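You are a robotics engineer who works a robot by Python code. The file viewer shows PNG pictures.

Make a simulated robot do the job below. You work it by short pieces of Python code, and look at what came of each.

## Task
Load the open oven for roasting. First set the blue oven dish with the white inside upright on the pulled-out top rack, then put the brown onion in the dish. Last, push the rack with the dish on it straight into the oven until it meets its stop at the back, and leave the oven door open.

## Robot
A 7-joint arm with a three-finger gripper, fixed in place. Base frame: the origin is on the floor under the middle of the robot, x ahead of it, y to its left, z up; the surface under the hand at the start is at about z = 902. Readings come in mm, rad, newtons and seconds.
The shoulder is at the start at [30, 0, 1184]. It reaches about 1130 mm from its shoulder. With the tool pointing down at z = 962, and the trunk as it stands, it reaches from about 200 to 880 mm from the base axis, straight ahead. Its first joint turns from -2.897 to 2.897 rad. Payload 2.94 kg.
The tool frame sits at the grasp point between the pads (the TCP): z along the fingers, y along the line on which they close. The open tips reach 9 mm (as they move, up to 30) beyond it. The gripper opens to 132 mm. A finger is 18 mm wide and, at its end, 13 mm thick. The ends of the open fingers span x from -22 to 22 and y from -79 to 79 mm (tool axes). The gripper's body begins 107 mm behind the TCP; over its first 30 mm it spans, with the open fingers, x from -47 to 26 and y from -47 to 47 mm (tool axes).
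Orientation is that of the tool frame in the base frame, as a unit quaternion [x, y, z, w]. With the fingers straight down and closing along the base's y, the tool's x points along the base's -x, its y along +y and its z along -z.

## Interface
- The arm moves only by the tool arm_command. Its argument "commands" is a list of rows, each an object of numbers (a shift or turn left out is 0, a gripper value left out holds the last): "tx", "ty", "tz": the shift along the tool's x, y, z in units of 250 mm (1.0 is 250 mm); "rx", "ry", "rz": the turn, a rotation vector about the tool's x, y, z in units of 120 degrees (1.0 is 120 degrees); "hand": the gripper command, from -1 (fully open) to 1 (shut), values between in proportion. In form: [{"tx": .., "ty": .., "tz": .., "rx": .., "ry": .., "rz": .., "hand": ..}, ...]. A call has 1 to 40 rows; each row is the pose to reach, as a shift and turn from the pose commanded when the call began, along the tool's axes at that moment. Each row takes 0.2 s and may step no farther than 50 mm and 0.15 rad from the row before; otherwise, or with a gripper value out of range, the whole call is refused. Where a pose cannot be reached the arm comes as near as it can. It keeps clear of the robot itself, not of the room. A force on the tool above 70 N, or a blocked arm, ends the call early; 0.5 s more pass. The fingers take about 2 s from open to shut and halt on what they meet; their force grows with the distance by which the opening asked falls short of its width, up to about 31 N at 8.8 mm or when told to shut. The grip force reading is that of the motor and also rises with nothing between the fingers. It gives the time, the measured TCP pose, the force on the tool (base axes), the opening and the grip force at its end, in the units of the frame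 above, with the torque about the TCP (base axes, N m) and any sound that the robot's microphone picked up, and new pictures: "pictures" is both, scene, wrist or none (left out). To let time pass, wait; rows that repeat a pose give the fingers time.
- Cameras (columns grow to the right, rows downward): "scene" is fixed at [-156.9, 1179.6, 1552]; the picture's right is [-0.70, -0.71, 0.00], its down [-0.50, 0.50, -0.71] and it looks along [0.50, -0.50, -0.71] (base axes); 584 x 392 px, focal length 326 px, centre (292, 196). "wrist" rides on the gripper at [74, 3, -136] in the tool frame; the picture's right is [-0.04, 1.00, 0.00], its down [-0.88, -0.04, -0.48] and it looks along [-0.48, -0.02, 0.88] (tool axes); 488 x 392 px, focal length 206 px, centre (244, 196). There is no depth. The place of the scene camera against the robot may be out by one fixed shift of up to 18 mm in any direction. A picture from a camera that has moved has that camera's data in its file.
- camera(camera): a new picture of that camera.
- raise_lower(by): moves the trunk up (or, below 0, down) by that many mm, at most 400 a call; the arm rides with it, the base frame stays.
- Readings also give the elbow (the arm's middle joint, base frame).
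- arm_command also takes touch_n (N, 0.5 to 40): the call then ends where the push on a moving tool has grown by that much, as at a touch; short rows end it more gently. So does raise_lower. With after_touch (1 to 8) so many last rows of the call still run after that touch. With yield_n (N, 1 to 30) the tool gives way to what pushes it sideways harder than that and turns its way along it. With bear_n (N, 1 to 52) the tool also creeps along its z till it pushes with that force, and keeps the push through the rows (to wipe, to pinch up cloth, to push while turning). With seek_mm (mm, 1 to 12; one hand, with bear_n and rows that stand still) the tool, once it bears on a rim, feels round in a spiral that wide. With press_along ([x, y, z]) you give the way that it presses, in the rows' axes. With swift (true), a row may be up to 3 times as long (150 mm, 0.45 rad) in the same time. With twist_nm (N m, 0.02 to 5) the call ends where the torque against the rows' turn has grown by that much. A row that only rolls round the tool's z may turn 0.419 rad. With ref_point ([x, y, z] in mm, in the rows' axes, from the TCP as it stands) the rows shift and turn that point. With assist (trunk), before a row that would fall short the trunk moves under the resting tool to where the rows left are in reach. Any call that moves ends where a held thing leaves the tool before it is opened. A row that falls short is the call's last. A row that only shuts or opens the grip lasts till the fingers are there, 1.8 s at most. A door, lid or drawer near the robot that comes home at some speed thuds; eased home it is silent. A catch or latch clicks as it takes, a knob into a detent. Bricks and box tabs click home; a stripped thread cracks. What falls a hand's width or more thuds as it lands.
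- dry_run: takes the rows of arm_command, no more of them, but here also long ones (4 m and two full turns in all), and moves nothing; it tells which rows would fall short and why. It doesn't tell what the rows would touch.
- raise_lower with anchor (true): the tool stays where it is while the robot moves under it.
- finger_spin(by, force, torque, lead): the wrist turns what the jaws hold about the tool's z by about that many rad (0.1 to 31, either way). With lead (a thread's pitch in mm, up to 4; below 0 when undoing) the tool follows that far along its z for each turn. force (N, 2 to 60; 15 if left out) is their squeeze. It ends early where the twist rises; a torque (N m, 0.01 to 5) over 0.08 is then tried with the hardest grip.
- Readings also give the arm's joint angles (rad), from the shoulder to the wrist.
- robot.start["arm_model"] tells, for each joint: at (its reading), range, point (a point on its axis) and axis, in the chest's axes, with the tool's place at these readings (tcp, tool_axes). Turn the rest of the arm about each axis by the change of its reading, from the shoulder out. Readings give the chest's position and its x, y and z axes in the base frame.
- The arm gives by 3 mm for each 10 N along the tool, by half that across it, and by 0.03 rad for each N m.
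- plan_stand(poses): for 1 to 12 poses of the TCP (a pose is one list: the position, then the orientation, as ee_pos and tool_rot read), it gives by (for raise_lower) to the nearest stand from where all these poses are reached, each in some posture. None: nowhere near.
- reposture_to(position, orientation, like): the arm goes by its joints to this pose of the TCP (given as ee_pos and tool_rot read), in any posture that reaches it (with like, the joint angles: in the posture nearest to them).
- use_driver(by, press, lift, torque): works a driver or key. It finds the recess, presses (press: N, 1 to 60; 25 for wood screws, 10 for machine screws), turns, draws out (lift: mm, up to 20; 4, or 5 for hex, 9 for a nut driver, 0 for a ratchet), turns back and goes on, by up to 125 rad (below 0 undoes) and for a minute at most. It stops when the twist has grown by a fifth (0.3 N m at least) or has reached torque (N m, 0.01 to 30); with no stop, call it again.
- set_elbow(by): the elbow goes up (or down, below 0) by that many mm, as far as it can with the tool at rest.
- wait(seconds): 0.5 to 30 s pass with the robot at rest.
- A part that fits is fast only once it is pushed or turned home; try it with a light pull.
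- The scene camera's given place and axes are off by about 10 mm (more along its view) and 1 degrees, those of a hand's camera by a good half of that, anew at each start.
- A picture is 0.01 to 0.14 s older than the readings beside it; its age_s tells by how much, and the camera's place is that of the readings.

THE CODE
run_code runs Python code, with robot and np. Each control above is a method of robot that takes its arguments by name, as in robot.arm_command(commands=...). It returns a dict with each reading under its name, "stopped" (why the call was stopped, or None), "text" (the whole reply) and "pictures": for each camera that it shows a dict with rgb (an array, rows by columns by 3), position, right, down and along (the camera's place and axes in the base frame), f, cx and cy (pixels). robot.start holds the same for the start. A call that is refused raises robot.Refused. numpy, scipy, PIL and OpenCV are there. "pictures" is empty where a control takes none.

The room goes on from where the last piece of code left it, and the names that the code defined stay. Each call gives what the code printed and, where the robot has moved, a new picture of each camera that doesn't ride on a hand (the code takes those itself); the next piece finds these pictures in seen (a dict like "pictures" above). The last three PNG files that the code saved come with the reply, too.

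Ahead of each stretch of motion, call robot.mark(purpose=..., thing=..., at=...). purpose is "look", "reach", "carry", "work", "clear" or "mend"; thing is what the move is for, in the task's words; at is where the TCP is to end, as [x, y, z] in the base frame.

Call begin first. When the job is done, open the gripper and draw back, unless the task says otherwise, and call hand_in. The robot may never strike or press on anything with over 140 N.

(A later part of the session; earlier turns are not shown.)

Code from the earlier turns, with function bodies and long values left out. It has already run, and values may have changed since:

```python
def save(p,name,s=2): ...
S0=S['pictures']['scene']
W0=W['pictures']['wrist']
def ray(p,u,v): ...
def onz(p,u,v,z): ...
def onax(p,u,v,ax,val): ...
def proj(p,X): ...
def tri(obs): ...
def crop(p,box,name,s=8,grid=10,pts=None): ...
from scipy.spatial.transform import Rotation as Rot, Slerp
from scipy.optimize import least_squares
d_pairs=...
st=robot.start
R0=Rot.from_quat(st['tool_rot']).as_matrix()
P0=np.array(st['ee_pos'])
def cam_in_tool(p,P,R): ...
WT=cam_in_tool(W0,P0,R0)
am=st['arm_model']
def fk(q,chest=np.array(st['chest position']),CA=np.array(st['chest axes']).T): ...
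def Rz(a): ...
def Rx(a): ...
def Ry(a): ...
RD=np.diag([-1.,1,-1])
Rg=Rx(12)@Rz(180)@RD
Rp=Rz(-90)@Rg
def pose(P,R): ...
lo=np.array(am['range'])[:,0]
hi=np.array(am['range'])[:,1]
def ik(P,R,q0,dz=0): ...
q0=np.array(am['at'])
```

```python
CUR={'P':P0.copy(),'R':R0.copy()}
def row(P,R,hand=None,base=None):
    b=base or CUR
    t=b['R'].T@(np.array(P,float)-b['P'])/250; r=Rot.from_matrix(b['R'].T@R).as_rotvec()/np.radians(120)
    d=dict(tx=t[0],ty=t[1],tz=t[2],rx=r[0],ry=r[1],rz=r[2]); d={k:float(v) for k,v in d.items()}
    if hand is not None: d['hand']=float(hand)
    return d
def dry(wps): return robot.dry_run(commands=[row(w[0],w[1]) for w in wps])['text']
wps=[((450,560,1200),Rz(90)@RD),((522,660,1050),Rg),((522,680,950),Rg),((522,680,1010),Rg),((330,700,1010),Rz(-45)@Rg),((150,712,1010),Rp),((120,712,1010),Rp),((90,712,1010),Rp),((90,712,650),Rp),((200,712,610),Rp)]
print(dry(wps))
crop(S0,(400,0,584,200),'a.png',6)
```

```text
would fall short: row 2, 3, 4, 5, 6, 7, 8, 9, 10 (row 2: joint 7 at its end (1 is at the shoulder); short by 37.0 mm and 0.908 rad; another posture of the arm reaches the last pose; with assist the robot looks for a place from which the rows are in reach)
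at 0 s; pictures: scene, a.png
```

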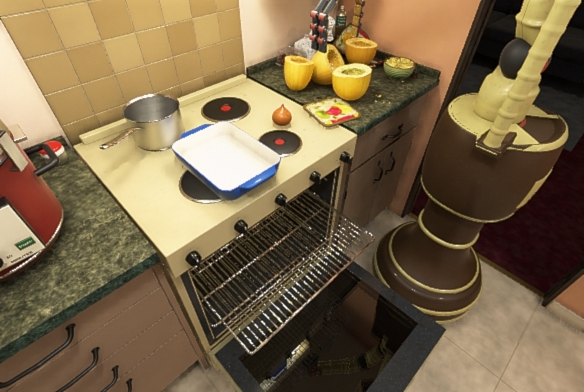

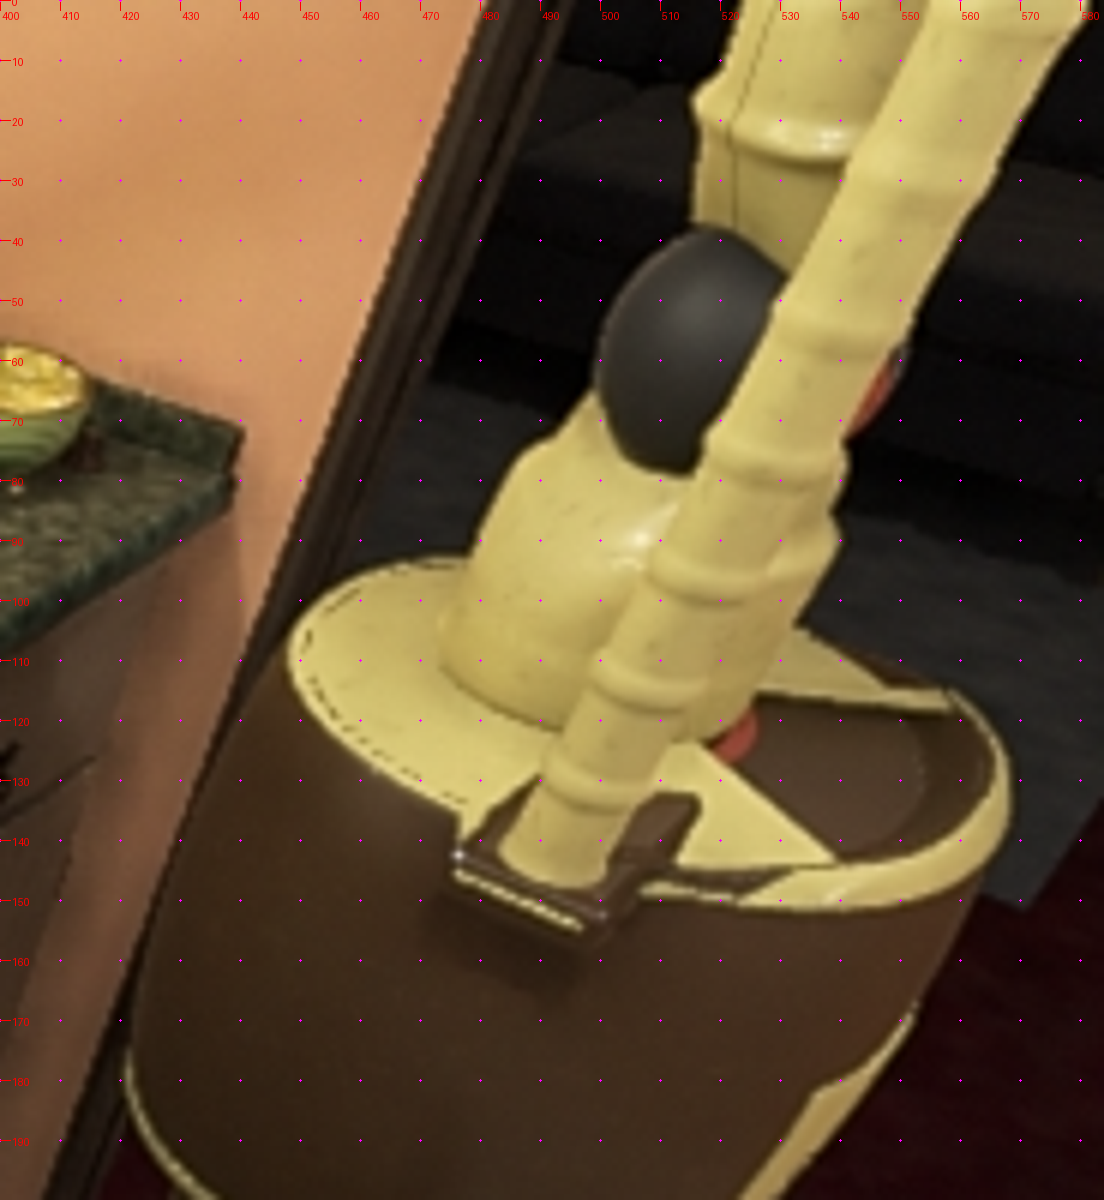

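```python
print(onz(S0,491,144,1005))
def rows_of(poses,base=None):
    b=base or CUR; out=[]; prev=np.zeros(3)
    for w in poses:
        P,R=w[0],w[1]; h=w[2] if len(w)>2 else None
        t=b['R'].T@(np.array(P,float)-b['P'])/250; r=Rot.from_matrix(b['R'].T@R).as_rotvec()
        n=np.linalg.norm(r)
        if n>1e-6:
            alt=r-2*np.pi*r/n
            if np.linalg.norm(alt-prev)<np.linalg.norm(r-prev): r=alt
        prev=r; r=r/np.radians(120)
        d=dict(tx=t[0],ty=t[1],tz=t[2],rx=r[0],ry=r[1],rz=r[2]); d={k:float(v) for k,v in d.items()}
        if h is not None: d['hand']=float(h)
        out.append(d)
    return out
def dry(wps): return robot.dry_run(commands=rows_of(wps))['text']
print(dry(wps))
for lean in (0,12,20):
  R=Rz(-90)@Rx(lean)@Rz(180)@RD
  for y in (600,712,800):
    print(lean,y,[(x,robot.plan_stand(poses=[pose((x,y,1010),R),pose((x,y,750),R)])['by']) for x in (60,90,120,150,180)])
```

```text
[ -16.0835435   246.72418323 1005.        ]
would fall short: row 6, 7, 8, 9, 10 (row 6: the arm would meet the robot's body; short by 19.0 mm and 0.087 rad; another posture of the arm reaches the last pose; with assist the robot looks for a place from which the rows are in reach)
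0 600 [(60, None), (90, None), (120, -100.0), (150, 0.0), (180, 0.0)]
0 712 [(60, None), (90, None), (120, None), (150, 0.0), (180, 0.0)]
0 800 [(60, None), (90, None), (120, None), (150, None), (180, None)]
12 600 [(60, None), (90, None), (120, None), (150, None), (180, 0.0)]
12 712 [(60, None), (90, None), (120, None), (150, None), (180, None)]
12 800 [(60, None), (90, None), (120, None), (150, None), (180, None)]
20 600 [(60, None), (90, None), (120, None), (150, None), (180, None)]
20 712 [(60, None), (90, None), (120, None), (150, None), (180, None)]
20 800 [(60, None), (90, None), (120, None), (150, None), (180, None)]
at 0 s; pictures: scene
```

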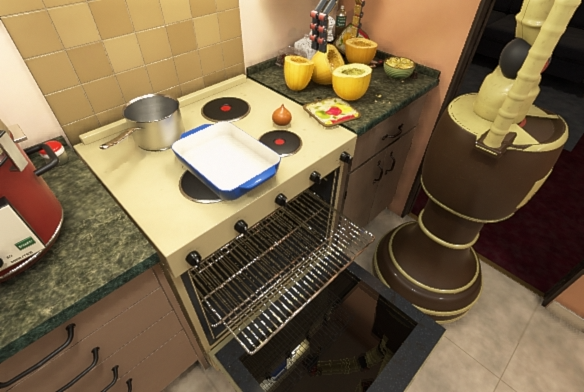

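```python
def RG(lean,yaw=0): return Rz(yaw)@Rx(lean)@Rz(180)@RD
for yy in (712,680):
  wps=[((450,560,1200),Rz(90)@RD),((522,655,1080),RG(10)),((522,678,950),RG(10)),((522,678,1020),RG(10)),((330,680,1050),RG(5,-45)),((150,yy,1060),RG(-8,-90)),((110,yy,1000),RG(-15,-90)),((110,yy,830),RG(-15,-90)),((170,yy,700),RG(0,-90)),((210,yy,640),RG(10,-90)),((210,yy,610),RG(10,-90))]
  print(yy,dry(wps))
print('panel bottom',onax(S0,175,277,0,365),onax(S0,167,256.5,0,365),onax(S0,340,166,0,365))
print('opening corners',[onax(S0,u,v,1,1030).round() for u,v in [(189,272),(214,338),(208,351)]])
print('door',tri([(S0,214,354),(W0,362,91.5)]), onz(S0,1335/3,990/3,330))
print('lower rack',onax(S0,212,325,1,1018))
```

```text
712 every row is in reach
680 every row is in reach
panel bottom [ 365.         1079.24707944  822.74417828] [ 365.         1075.80531401  909.21082991] [365.         418.05854967 800.58198077]
opening corners [array([ 414., 1030.,  735.]), array([ 442., 1030.,  211.]), array([ 674., 1030., -390.])]
door (array([ 359.3, 1066.2,  266.4]), [9.8, 9.8]) [-197.96015623  410.12651311  330.        ]
lower rack [ 442.9571809  1018.          313.22308969]
at 0 s; pictures: scene
```

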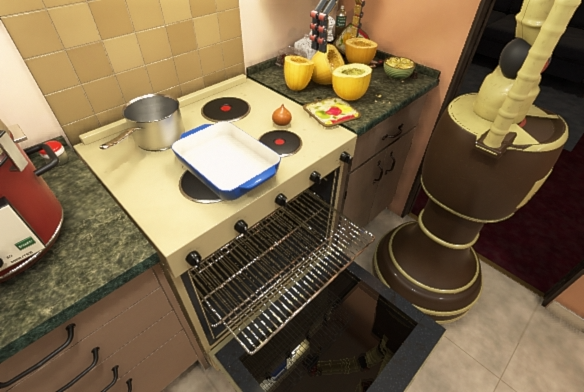

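```python
from scipy.interpolate import PchipInterpolator
from scipy.spatial.transform import RotationSpline
CUR['h']=-1.0
def H(op): return 1-2*op/132
def path(wps,vmax=35,wmax=0.12,base=None,ramp=0.25):
    b=base or CUR
    Ps=np.array([b['P']]+[np.array(w[0],float) for w in wps]); Rs=Rot.from_matrix([b['R']]+[w[1] for w in wps])
    hs=[b['h']]
    for w in wps: hs.append(w[2] if len(w)>2 else hs[-1])
    seg=[max(np.linalg.norm(Ps[i+1]-Ps[i])/vmax,(Rs[i].inv()*Rs[i+1]).magnitude()/wmax,1e-3) for i in range(len(wps))]
    T=np.r_[0,np.cumsum(seg)]
    fp=PchipInterpolator(T,Ps); fr=RotationSpline(T,Rs) if len(wps)>1 else Slerp(T,Rs)
    if len(wps)>1:
        qs=Rs.as_quat()
        for i in range(1,len(qs)):
            if qs[i]@qs[i-1]<0: qs[i]*=-1
        fq=PchipInterpolator(T,qs); fr=lambda t: Rot.from_quat(fq(t))
    n=max(2,int(np.ceil(T[-1]/(1-ramp))))
    while True:
        u=(np.arange(n)+0.5)/n; v=np.minimum(1,np.minimum(u,1-u)/max(ramp,1e-6)); s=np.minimum(np.cumsum(v)/v.sum()*T[-1],T[-1])
        out=[(fp(t),fr(t).as_matrix(),float(np.interp(t,T,hs))) for t in s]
        pp=[b['P']]+[o[0] for o in out]; rr=[b['R']]+[o[1] for o in out]
        if max(np.linalg.norm(pp[i+1]-pp[i]) for i in range(n))<49 and max(Rot.from_matrix(rr[i].T@rr[i+1]).magnitude() for i in range(n))<0.145: return out
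        n+=1
LOG=[]
def run(poses,pictures='both',**kw):
    r=robot.arm_command(commands=rows_of(poses),pictures=pictures,**kw)
    if r['stopped']:
        CUR['P']=np.array(r['ee_pos'],float); CUR['R']=Rot.from_quat(r['tool_rot']).as_matrix()
    else:
        CUR['P']=np.array(poses[-1][0],float); CUR['R']=poses[-1][1]
    if len(poses[-1])>2: CUR['h']=poses[-1][2]
    LOG.append(r); print(r['text']); 
    print('err',(np.array(r['ee_pos'])-poses[-1][0]).round(1),np.degrees(Rot.from_matrix(Rot.from_quat(r['tool_rot']).as_matrix()@poses[-1][1].T).as_rotvec()).round(2))
    return r
ps=path([((447,570,1165),RG(5,-90),H(95)),((522,657,1070),RG(10),H(60))],wmax=0.135,ramp=0.15)
print(len(ps),robot.dry_run(commands=rows_of(ps))['text'])
robot.mark(purpose='reach',thing='blue oven dish',at=[522,678,950])
r=run(ps); W1=r['pictures']['wrist']; S1=r['pictures']['scene']; r1=r
save(W1,'w.png',3); crop(S1,(160,40,320,215),'a.png',7)
```

```text
29 every row is in reach
clock: 7.2
ee_pos: [521.4, 658.6, 1071.8]
tool_rot: [0.996, -0.001, 0.003, -0.089]
contact_force: [0.2, 0.8, -0.2]
wrist_torque: [-0.02, -0.01, -0.01]
opening: 61.4
finger_force: 0.0
joint angles: [-0.894, 0.764, 0.248, 0.866, 0.119, 1.115, -2.292]
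elbow: [259.0, 282.2, 1428.4]
joints allow a turn about the tool's z of: [5.236, -0.698]
trunk travel left (down, up): [-248.0, 292.0]
chest position: [5.2, 6.6, 1182.8]
chest axes: [[1.0, 0.0, -0.0044], [0.0, 1.0, -0.0058], [0.0044, 0.0058, 1.0]]
err [-0.6  1.6  1.8] [ 0.21 -0.33 -0.14]
at 7 s; pictures: scene, w.png, a.png
```

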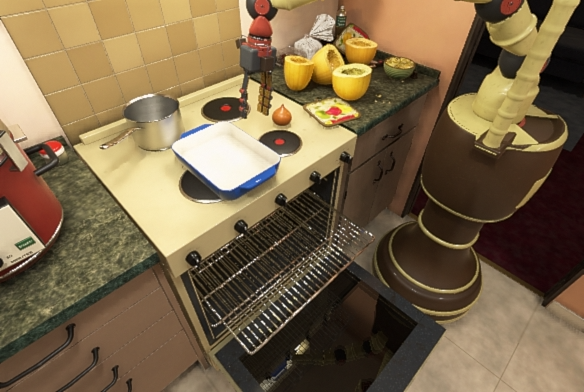

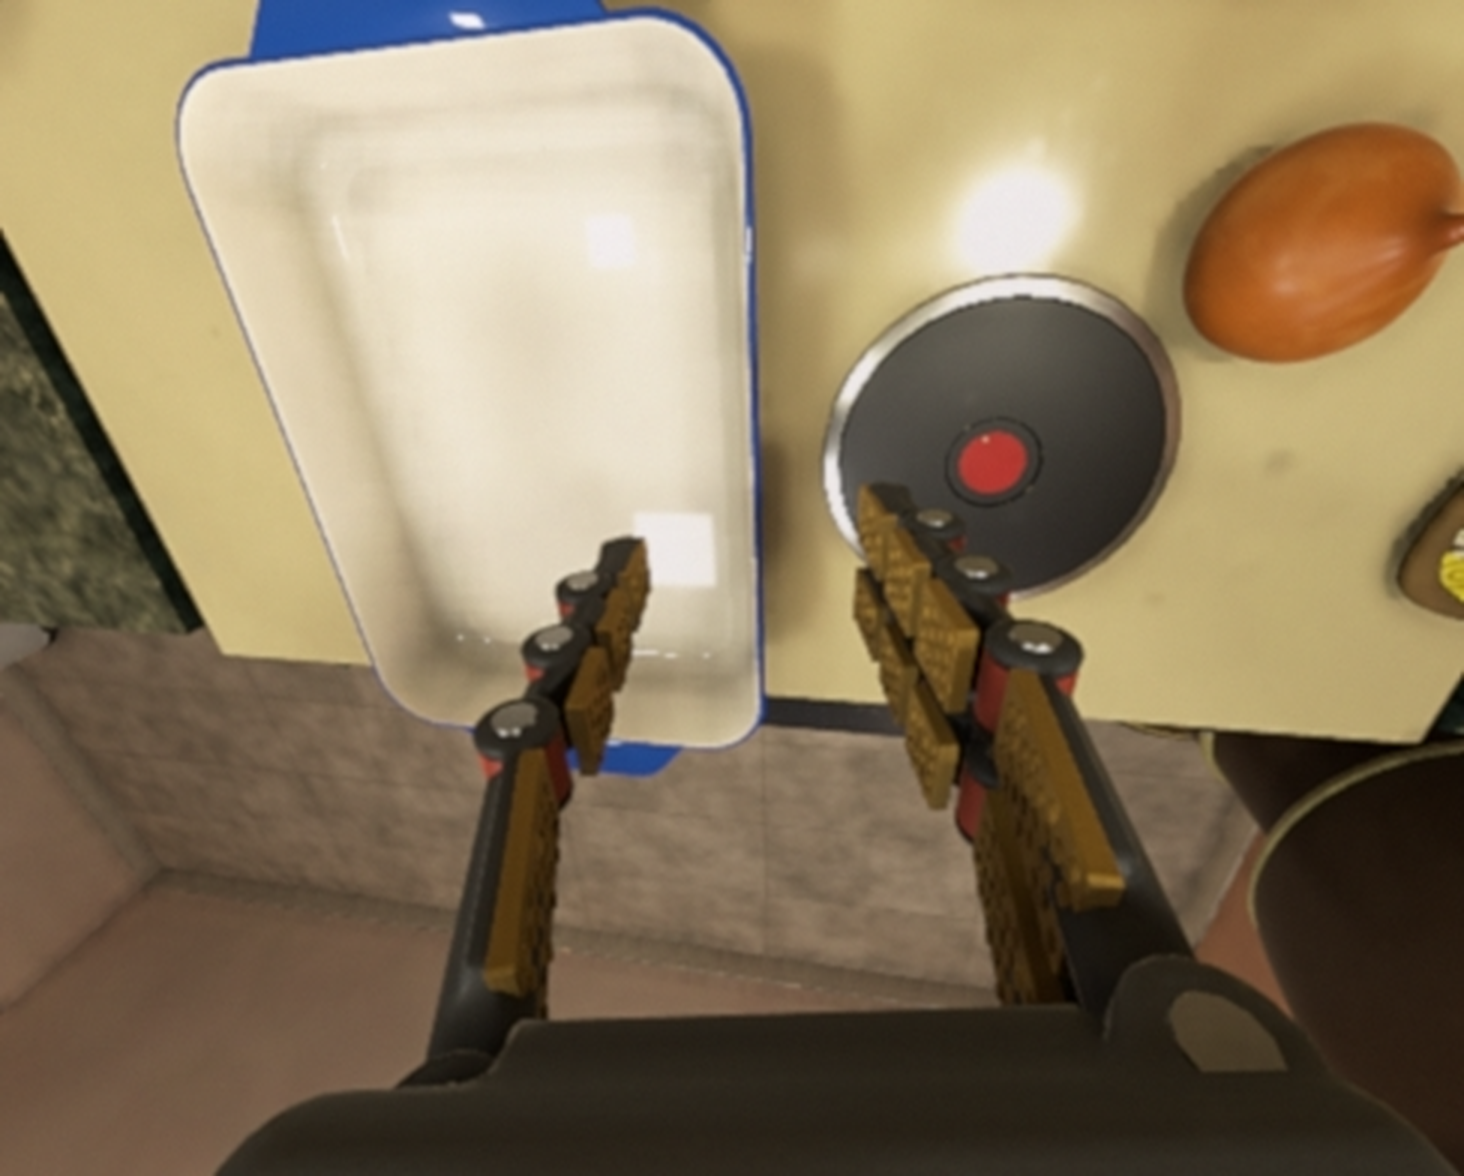

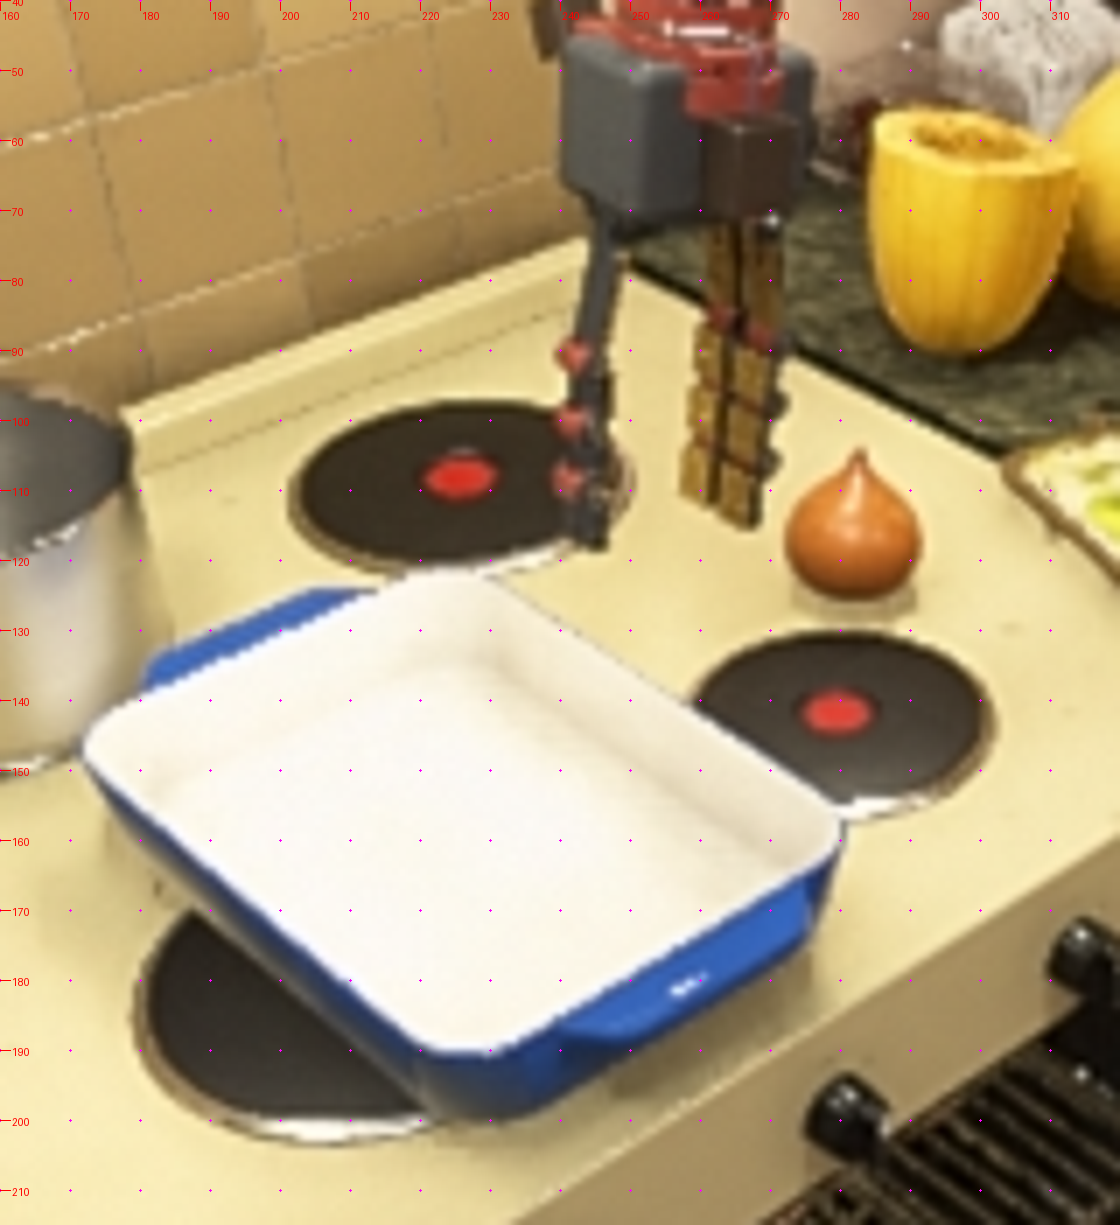

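```python
def redc(p,u,v,r):
    im=p['rgb'].astype(float); x0,y0=int(u-r),int(v-r); c=im[y0:y0+2*r,x0:x0+2*r]
    m=np.clip(c[...,0]-c[...,1]-40,0,60); yy,xx=np.mgrid[:m.shape[0],:m.shape[1]]
    return (round(x0+0.5+(m*xx).sum()/m.sum(),2),round(y0+0.5+(m*yy).sum()/m.sum(),2))
print(redc(S0,279,142,8),redc(S0,225,108,8),redc(W0,281,179,10),redc(W0,277,264,10),redc(W1,331,154,18))
crop(W1,(50,0,270,130),'a.png',7)
crop(W1,(60,150,320,270),'b.png',6)
crop(W1,(340,20,488,260),'c.png',5)
```

```text
(np.float64(279.64), np.float64(141.87)) (np.float64(225.81), np.float64(108.31)) (np.float64(281.46), np.float64(178.66)) (np.float64(277.55), np.float64(264.69)) (np.float64(330.92), np.float64(154.29))
at 7 s; pictures: a.png, b.png, c.png
```

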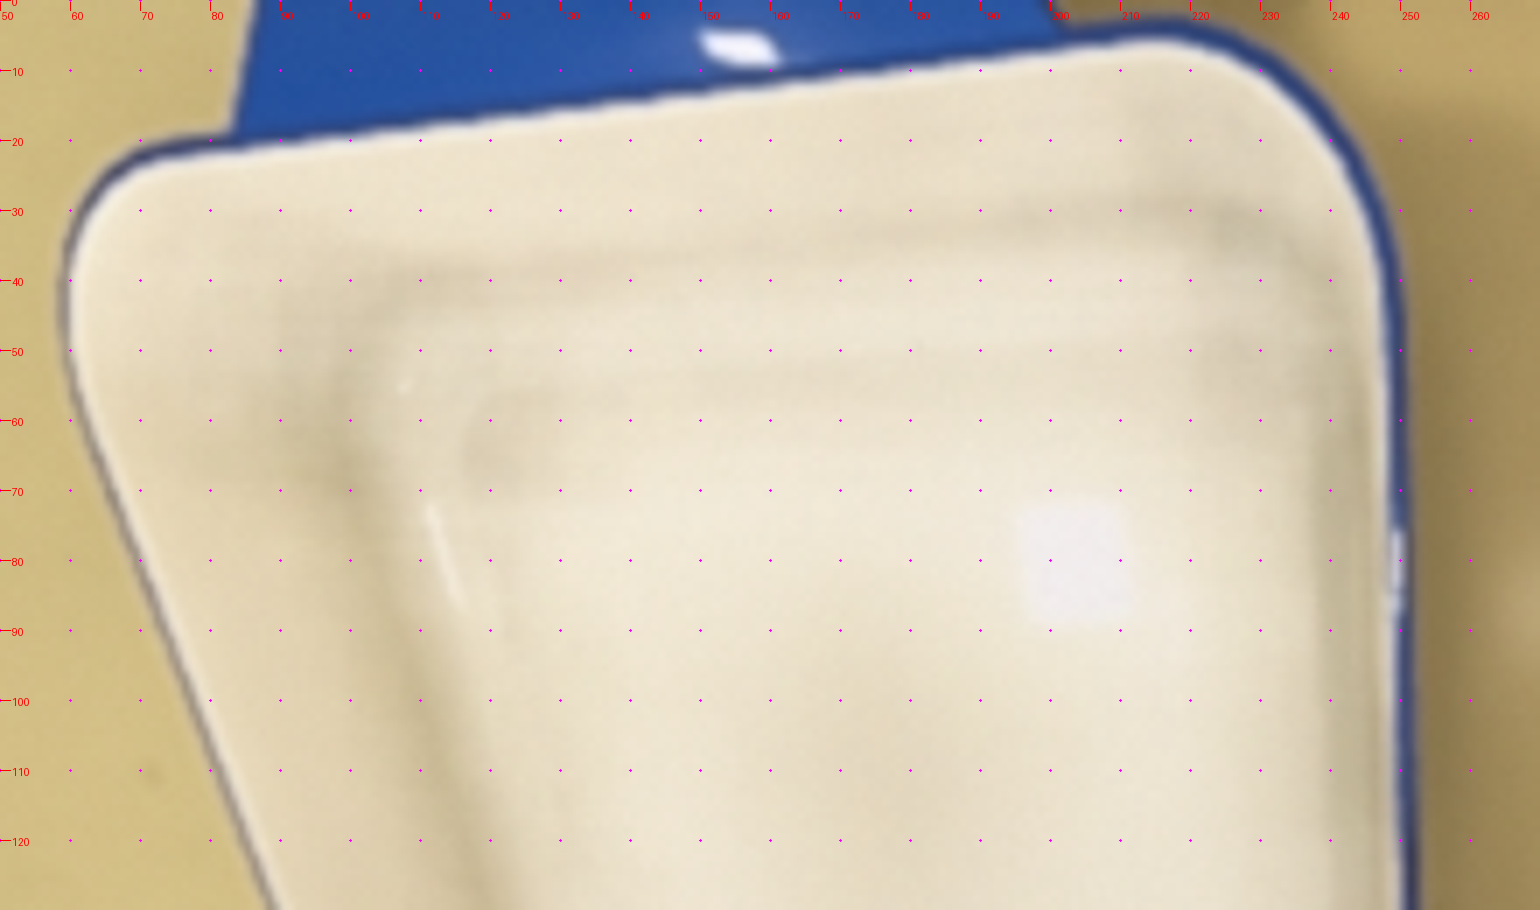

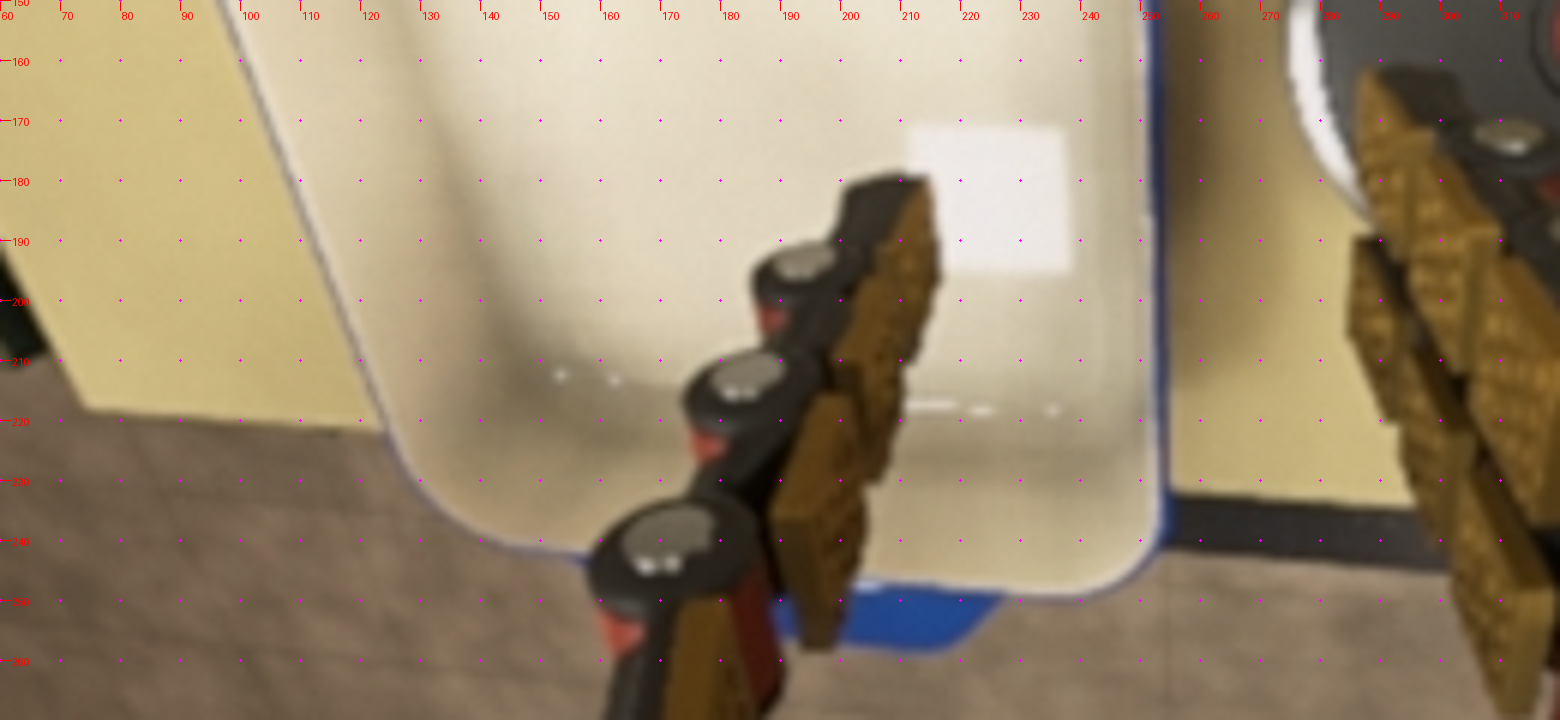

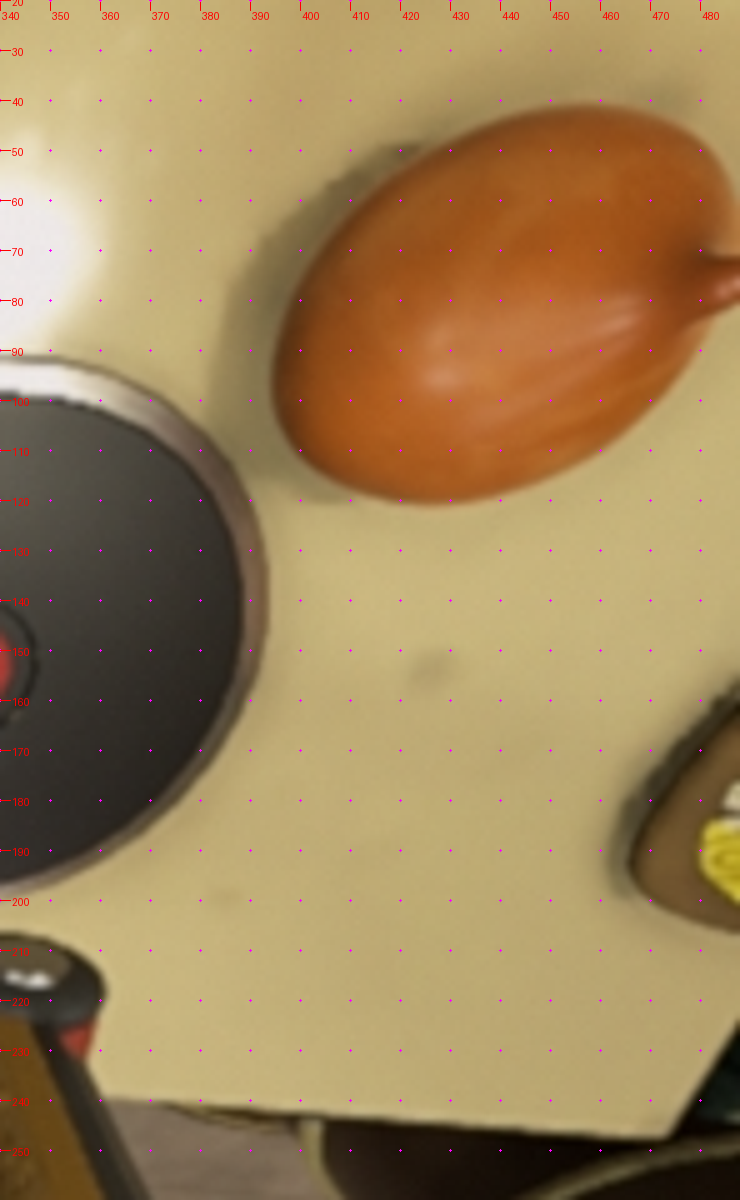

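```python
def adj(p,c):
    A=np.array([p['right'],p['down'],p['along']]).T
    U,_,V=np.linalg.svd(A); A=U@V
    q=dict(p); q['position']=p['position']+A@c[:3]; B=A@Rot.from_rotvec(c[3:6]).as_matrix()
    q['right'],q['down'],q['along']=B.T; return q
views={'S':S0,'W0':W0,'W1':W1}
PT={'plate':{'S':(279.64,141.87),'W0':(281.46,178.66),'W1':(330.8,154.5)},
'rplate':{'S':(225.81,108.31),'W0':(277.55,264.69)},
'FR':{'S':(356.5,134.5),'W0':(178.8,120.3),'W1':(473.3,247.5)},
'FL':{'S':(166.7,256.7),'W1':(74,218)},
'spot':{'S':(304.5,129.8),'W0':(234.3,179.3),'W1':(426,153.5)},
'onion':{'S':(281.8,116.7),'W0':(248.5,211.8)},
'rackR':{'S':(375.3,237),'W0':(215,36.3)},'rackL':{'S':(251,354),'W0':(408.3,26.3)},
'k1':{'S':(346,157),'W0':(213.5,108)},'k2':{'S':(315.5,177),'W0':(277,105.5)},'k3':{'S':(281,199.5),'W0':(341,102)},'k4':{'S':(241,226.3),'W0':(406,99)},
'hbR':{'S':(275,165),'W0':(362.5,123.3),'W1':(227.5,248.7)},'hbL':{'S':(239,186),'W0':(429.3,120.5)},
'fbR':{'S':(214,124.3),'W0':(338.3,240),'W1':(201.5,4.3)},'fbL':{'S':(180,138.5),'W1':(83,19)}}
EDGE=[('W1',[(249.5,55),(251.3,125),(252.5,170),(254,228)],1,'yr'),('W1',[(61.8,62),(75.8,96),(89,129),(108.5,180),(121,213)],1,'yl'),
('W1',[(90,19.5),(150,12.3),(208,4.8)],0,'xb'),('W1',[(150,241.5),(210,247.2),(235,249.2)],0,'xf'),
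('W0',[(338.5,142),(331.3,182),(323.7,228)],1,'yr'),('W0',[(445,138),(430.5,172),(418.7,200)],1,'yl'),('W0',[(358,123.7),(432,120.7)],0,'xf'),('W0',[(335,240)],0,'xb'),
('S',[(233,124),(259,141),(277,153)],1,'yr'),('S',[(174,151),(198,171.5),(218,188)],1,'yl'),('S',[(234,189),(277,163.5)],0,'xf'),('S',[(180,139),(214,124.5)],0,'xb')]
names=list(PT); X0=np.array([tri([(views[k],*uv) for k,uv in PT[n].items()])[0] for n in names])
P1=np.array(r1['ee_pos']); R1=Rot.from_quat(r1['tool_rot']).as_matrix()
def res(x):
    cs,cw=x[:6],x[6:12]; D=dict(zip(['xf','xb','yr','yl'],x[12:16])); zr,yaw,tz=x[16:19]; X=x[19:].reshape(-1,3)
    V={k:adj(p,cs if k=='S' else cw) for k,p in views.items()}; o=[]
    for n,Xi in zip(names,X):
        for k,uv in PT[n].items(): o+=list((proj(V[k],Xi)-uv)/(1.5 if n[0]=='k' else 0.6))
        if n in('FR','FL','spot'): o.append((Xi[2]-902)/1.5)
    for k,uvs,ax,nm in EDGE:
        for u,v in uvs:
            q=Rz(-yaw)@(onz(V[k],u,v,zr)-[522,780,0])+[522,780,0]; o.append((q[ax]-D[nm])/{'S':2.5,'W0':1.5,'W1':0.8}[k])
    o+=list((proj(V['S'],P1+R1@[0,30.7,tz])-(262,113))/1.0)
    o+=list((proj(V['W1'],P1+R1@[9,-30.7,tz])-(215,179))/1.5)+list((proj(V['W1'],P1+R1@[22,30.7,tz])-(287,161.5))/1.5)+list((proj(V['W1'],P1+R1@[-22,30.7,tz])-(284,205))/1.5)
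    o+=list(cs[:3]/12)+list(cs[3:]/0.015)+list(cw[:3]/4)+list(cw[3:]/0.008)
    return np.array(o)
sol=least_squares(res,np.r_[np.zeros(12),378,672,675,890,962,0,18,X0.ravel()],x_scale='jac')
x=sol.x; CS,CW=x[:6],x[6:12]
np.set_printoptions(suppress=True,linewidth=160)
print(sol.cost,len(sol.fun),CS.round(3),CW.round(3),x[12:19].round(1))
for n,Xi in zip(names,x[19:].reshape(-1,3)): print(n,Xi.round(1))
A0,A1,AS=adj(W0,CW),adj(W1,CW),adj(S0,CS)
print(A1['position'],A0['position'])
for z in (908,915,922):
    print(z,'inner',[onz(A1,u,v,z).round()[:2] for u,v in [(238,100),(108,100),(113,80),(160,35),(160,53),(215,217.5)]],'outer',onz(A0,326.5,182,z).round(),onz(AS,240,196.5,z).round(),onz(AS,205,184,z).round())
```

```text
17.150720050192085 131 [  0.748   6.686 -28.575   0.003   0.009  -0.017] [-7.501 -3.172 -4.704 -0.     0.006  0.001] [371.8 667.1 671.3 888.4 969.7   0.3  24.5]
plate [509.8 567.6 908.8]
rplate [819.  568.3 907.5]
FR [358.8 328.8 902. ]
FL [ 355.9 1084.8  902.1]
spot [510.2 445.1 901.7]
onion [592.3 479.3 933.3]
rackR [150.1 393.6 559.7]
rackL [ 149.9 1020.1  555.1]
k1 [340.  403.6 851.5]
k2 [341.8 559.6 849.3]
k3 [341.4 715.3 850.4]
k4 [341.5 871.3 850.6]
hbR [371.4 713.8 969. ]
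hbL [371.2 843.2 970.2]
fbR [668.6 716.  968.7]
fbL [667.4 843.3 971.4]
[ 599.61486728  635.99226571 1210.52623996] [ 294.35498875  477.32657604 1396.94154375]
908 inner [array([584., 698.]), array([590., 899.]), array([616., 881.]), array([661., 795.]), array([643., 800.]), array([387., 753.])] outer [526. 686. 908.] [392. 831. 908.] [504. 874. 908.]
915 inner [array([584., 697.]), array([590., 893.]), array([615., 875.]), array([660., 791.]), array([642., 796.]), array([392., 750.])] outer [522. 683. 915.] [386. 835. 915.] [497. 877. 915.]
922 inner [array([585., 695.]), array([590., 887.]), array([615., 869.]), array([659., 787.]), array([641., 792.]), array([397., 747.])] outer [519. 680. 922.] [380. 839. 922.] [490. 881. 922.]
at 7 s; pictures: none, as the robot has not moved
```

```python
robot.mark(purpose='reach',thing='blue oven dish',at=[520,675,954])
G=np.array([520.,674.8,954]); 
ps=path([(G,RG(10),H(36))],vmax=25)
r=run(ps); W2=r['pictures']['wrist']; save(W2,'w.png',3); crop(r['pictures']['scene'],(160,60,320,215),'a.png',7)
```

```text
clock: 8.9
ee_pos: [519.6, 674.5, 957.1]
tool_rot: [0.996, 0.001, 0.003, -0.088]
contact_force: [0.1, 0.5, -0.8]
wrist_torque: [-0.01, 0.01, -0.02]
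opening: 37.3
finger_force: 0.1
joint angles: [-0.909, 0.888, 0.297, 0.834, 0.124, 0.976, -2.295]
elbow: [271.2, 312.9, 1371.5]
joints allow a turn about the tool's z of: [5.236, -0.698]
trunk travel left (down, up): [-248.0, 292.0]
chest position: [5.4, 7.1, 1182.8]
chest axes: [[1.0, 0.0, -0.0046], [0.0, 1.0, -0.0062], [0.0046, 0.0062, 1.0]]
err [-0.4 -0.3  3.1] [ 0.1  -0.35  0.08]
at 9 s; pictures: scene, w.png, a.png
```

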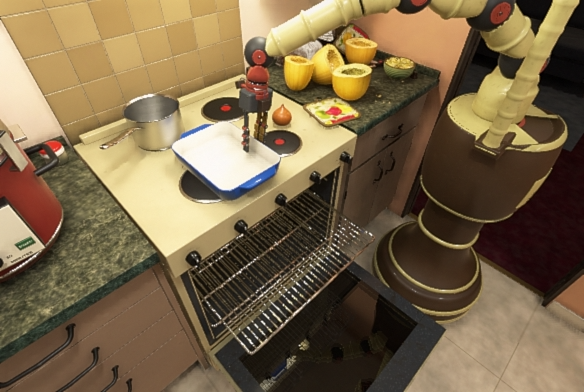

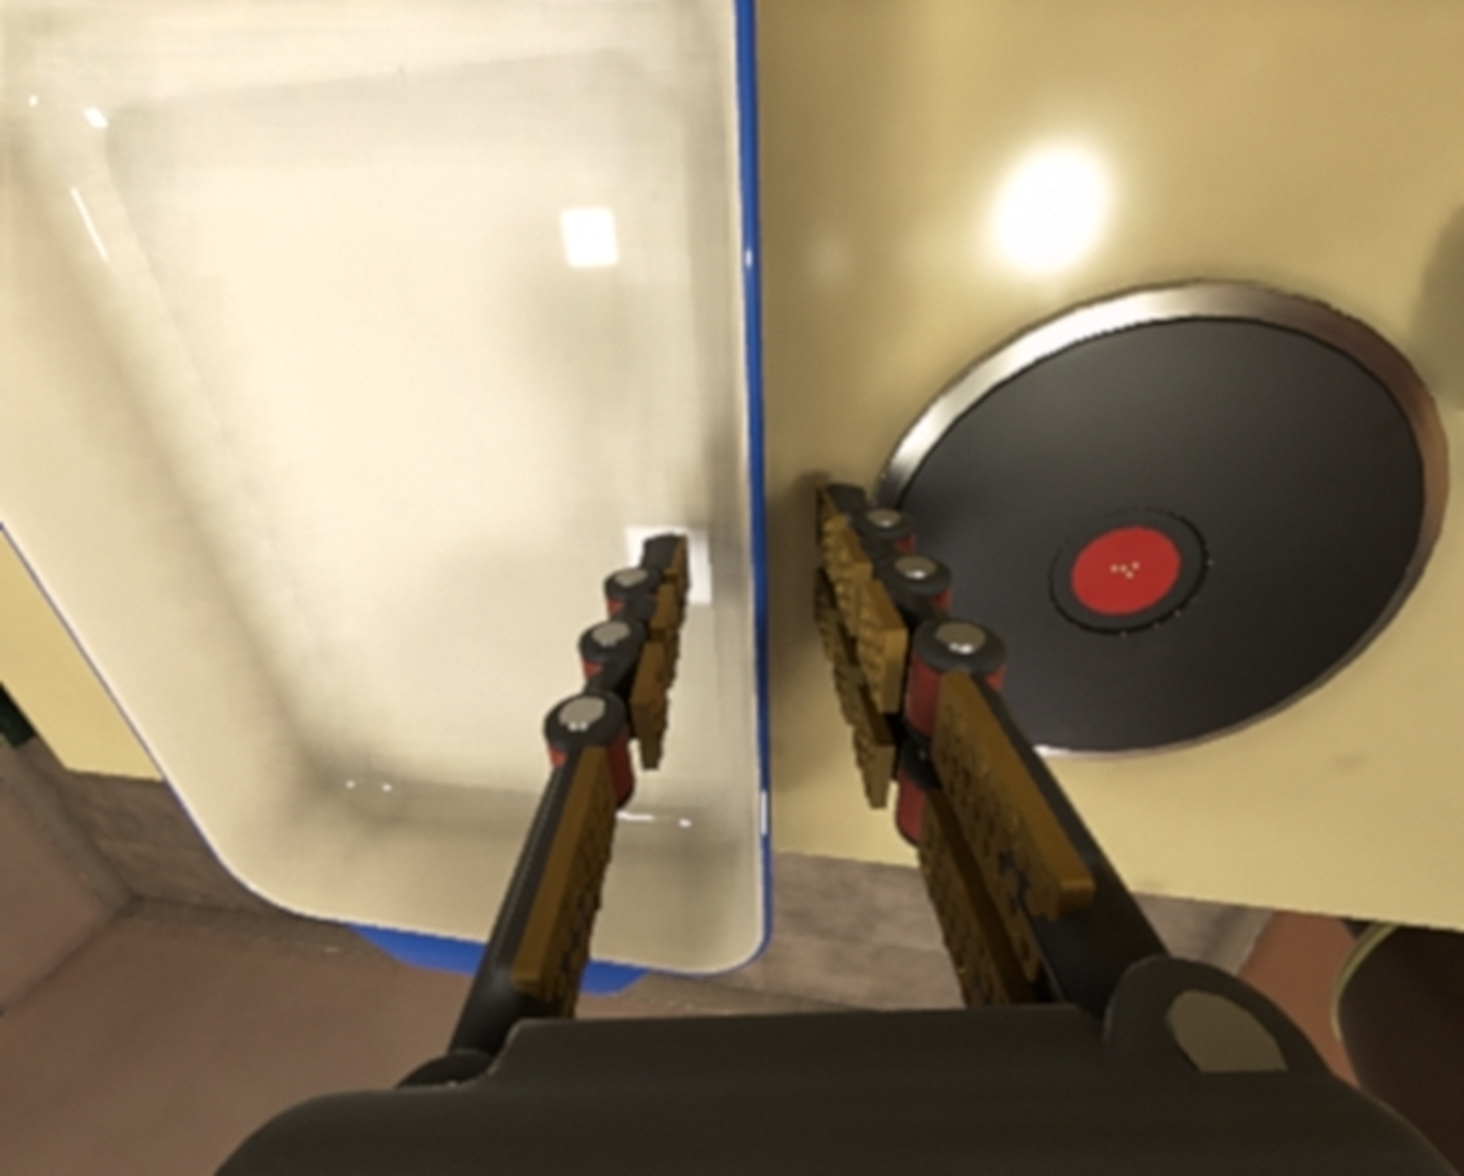

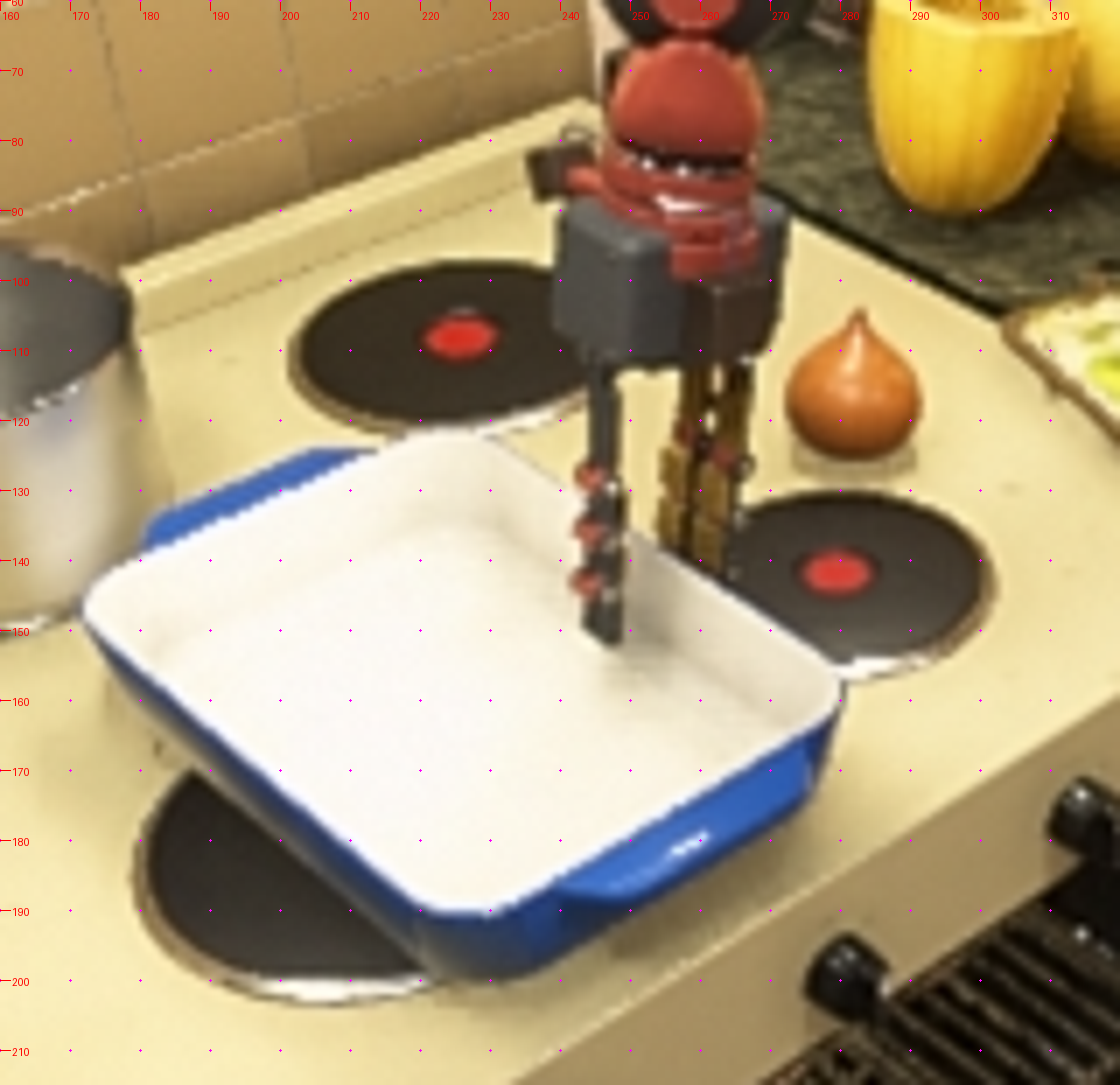

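```python
A2=adj(W2,CW); print(tri([(A2,36,42),(A1,117,61)]), tri([(A2,*redc(W2,375,190,24)),(A1,330.8,154.5)]), tri([(A2,216,322.7),(A1,227.5,248.7)]))
G2=G+[0,0,-2]
r=run([(G2,RG(10),H(22)),(G2,RG(10),1.0),(G2,RG(10),1.0)]); rG=r; W3=r['pictures']['wrist']; save(W3,'w.png',3); crop(r['pictures']['scene'],(160,60,320,215),'a.png',7)
```

```text
(array([637.5, 860.5, 914.6]), [0.6, 0.6]) (array([508.9, 567.4, 907.1]), [0.3, 0.3]) (array([372.8, 715.2, 970.6]), [1.0, 1.0])
clock: 10.3
ee_pos: [519.9, 675.0, 954.9]
tool_rot: [0.996, 0.001, 0.003, -0.087]
contact_force: [0.1, 1.0, 0.6]
mean force: [-0.37, -0.28, 0.22]
wrist_torque: [-0.02, -0.11, -0.07]
opening: 4.7
finger_force: 29.8
joint angles: [-0.909, 0.89, 0.298, 0.834, 0.126, 0.972, -2.295]
elbow: [276.5, 314.8, 1367.4]
joints allow a turn about the tool's z of: [5.236, -0.698]
trunk travel left (down, up): [-248.0, 292.0]
chest position: [5.3, 7.0, 1182.8]
chest axes: [[1.0, 0.0, -0.0045], [0.0, 1.0, -0.0061], [0.0045, 0.0061, 1.0]]
err [-0.1  0.2  2.9] [-0.02 -0.35  0.08]
at 10 s; pictures: scene, w.png, a.png
```

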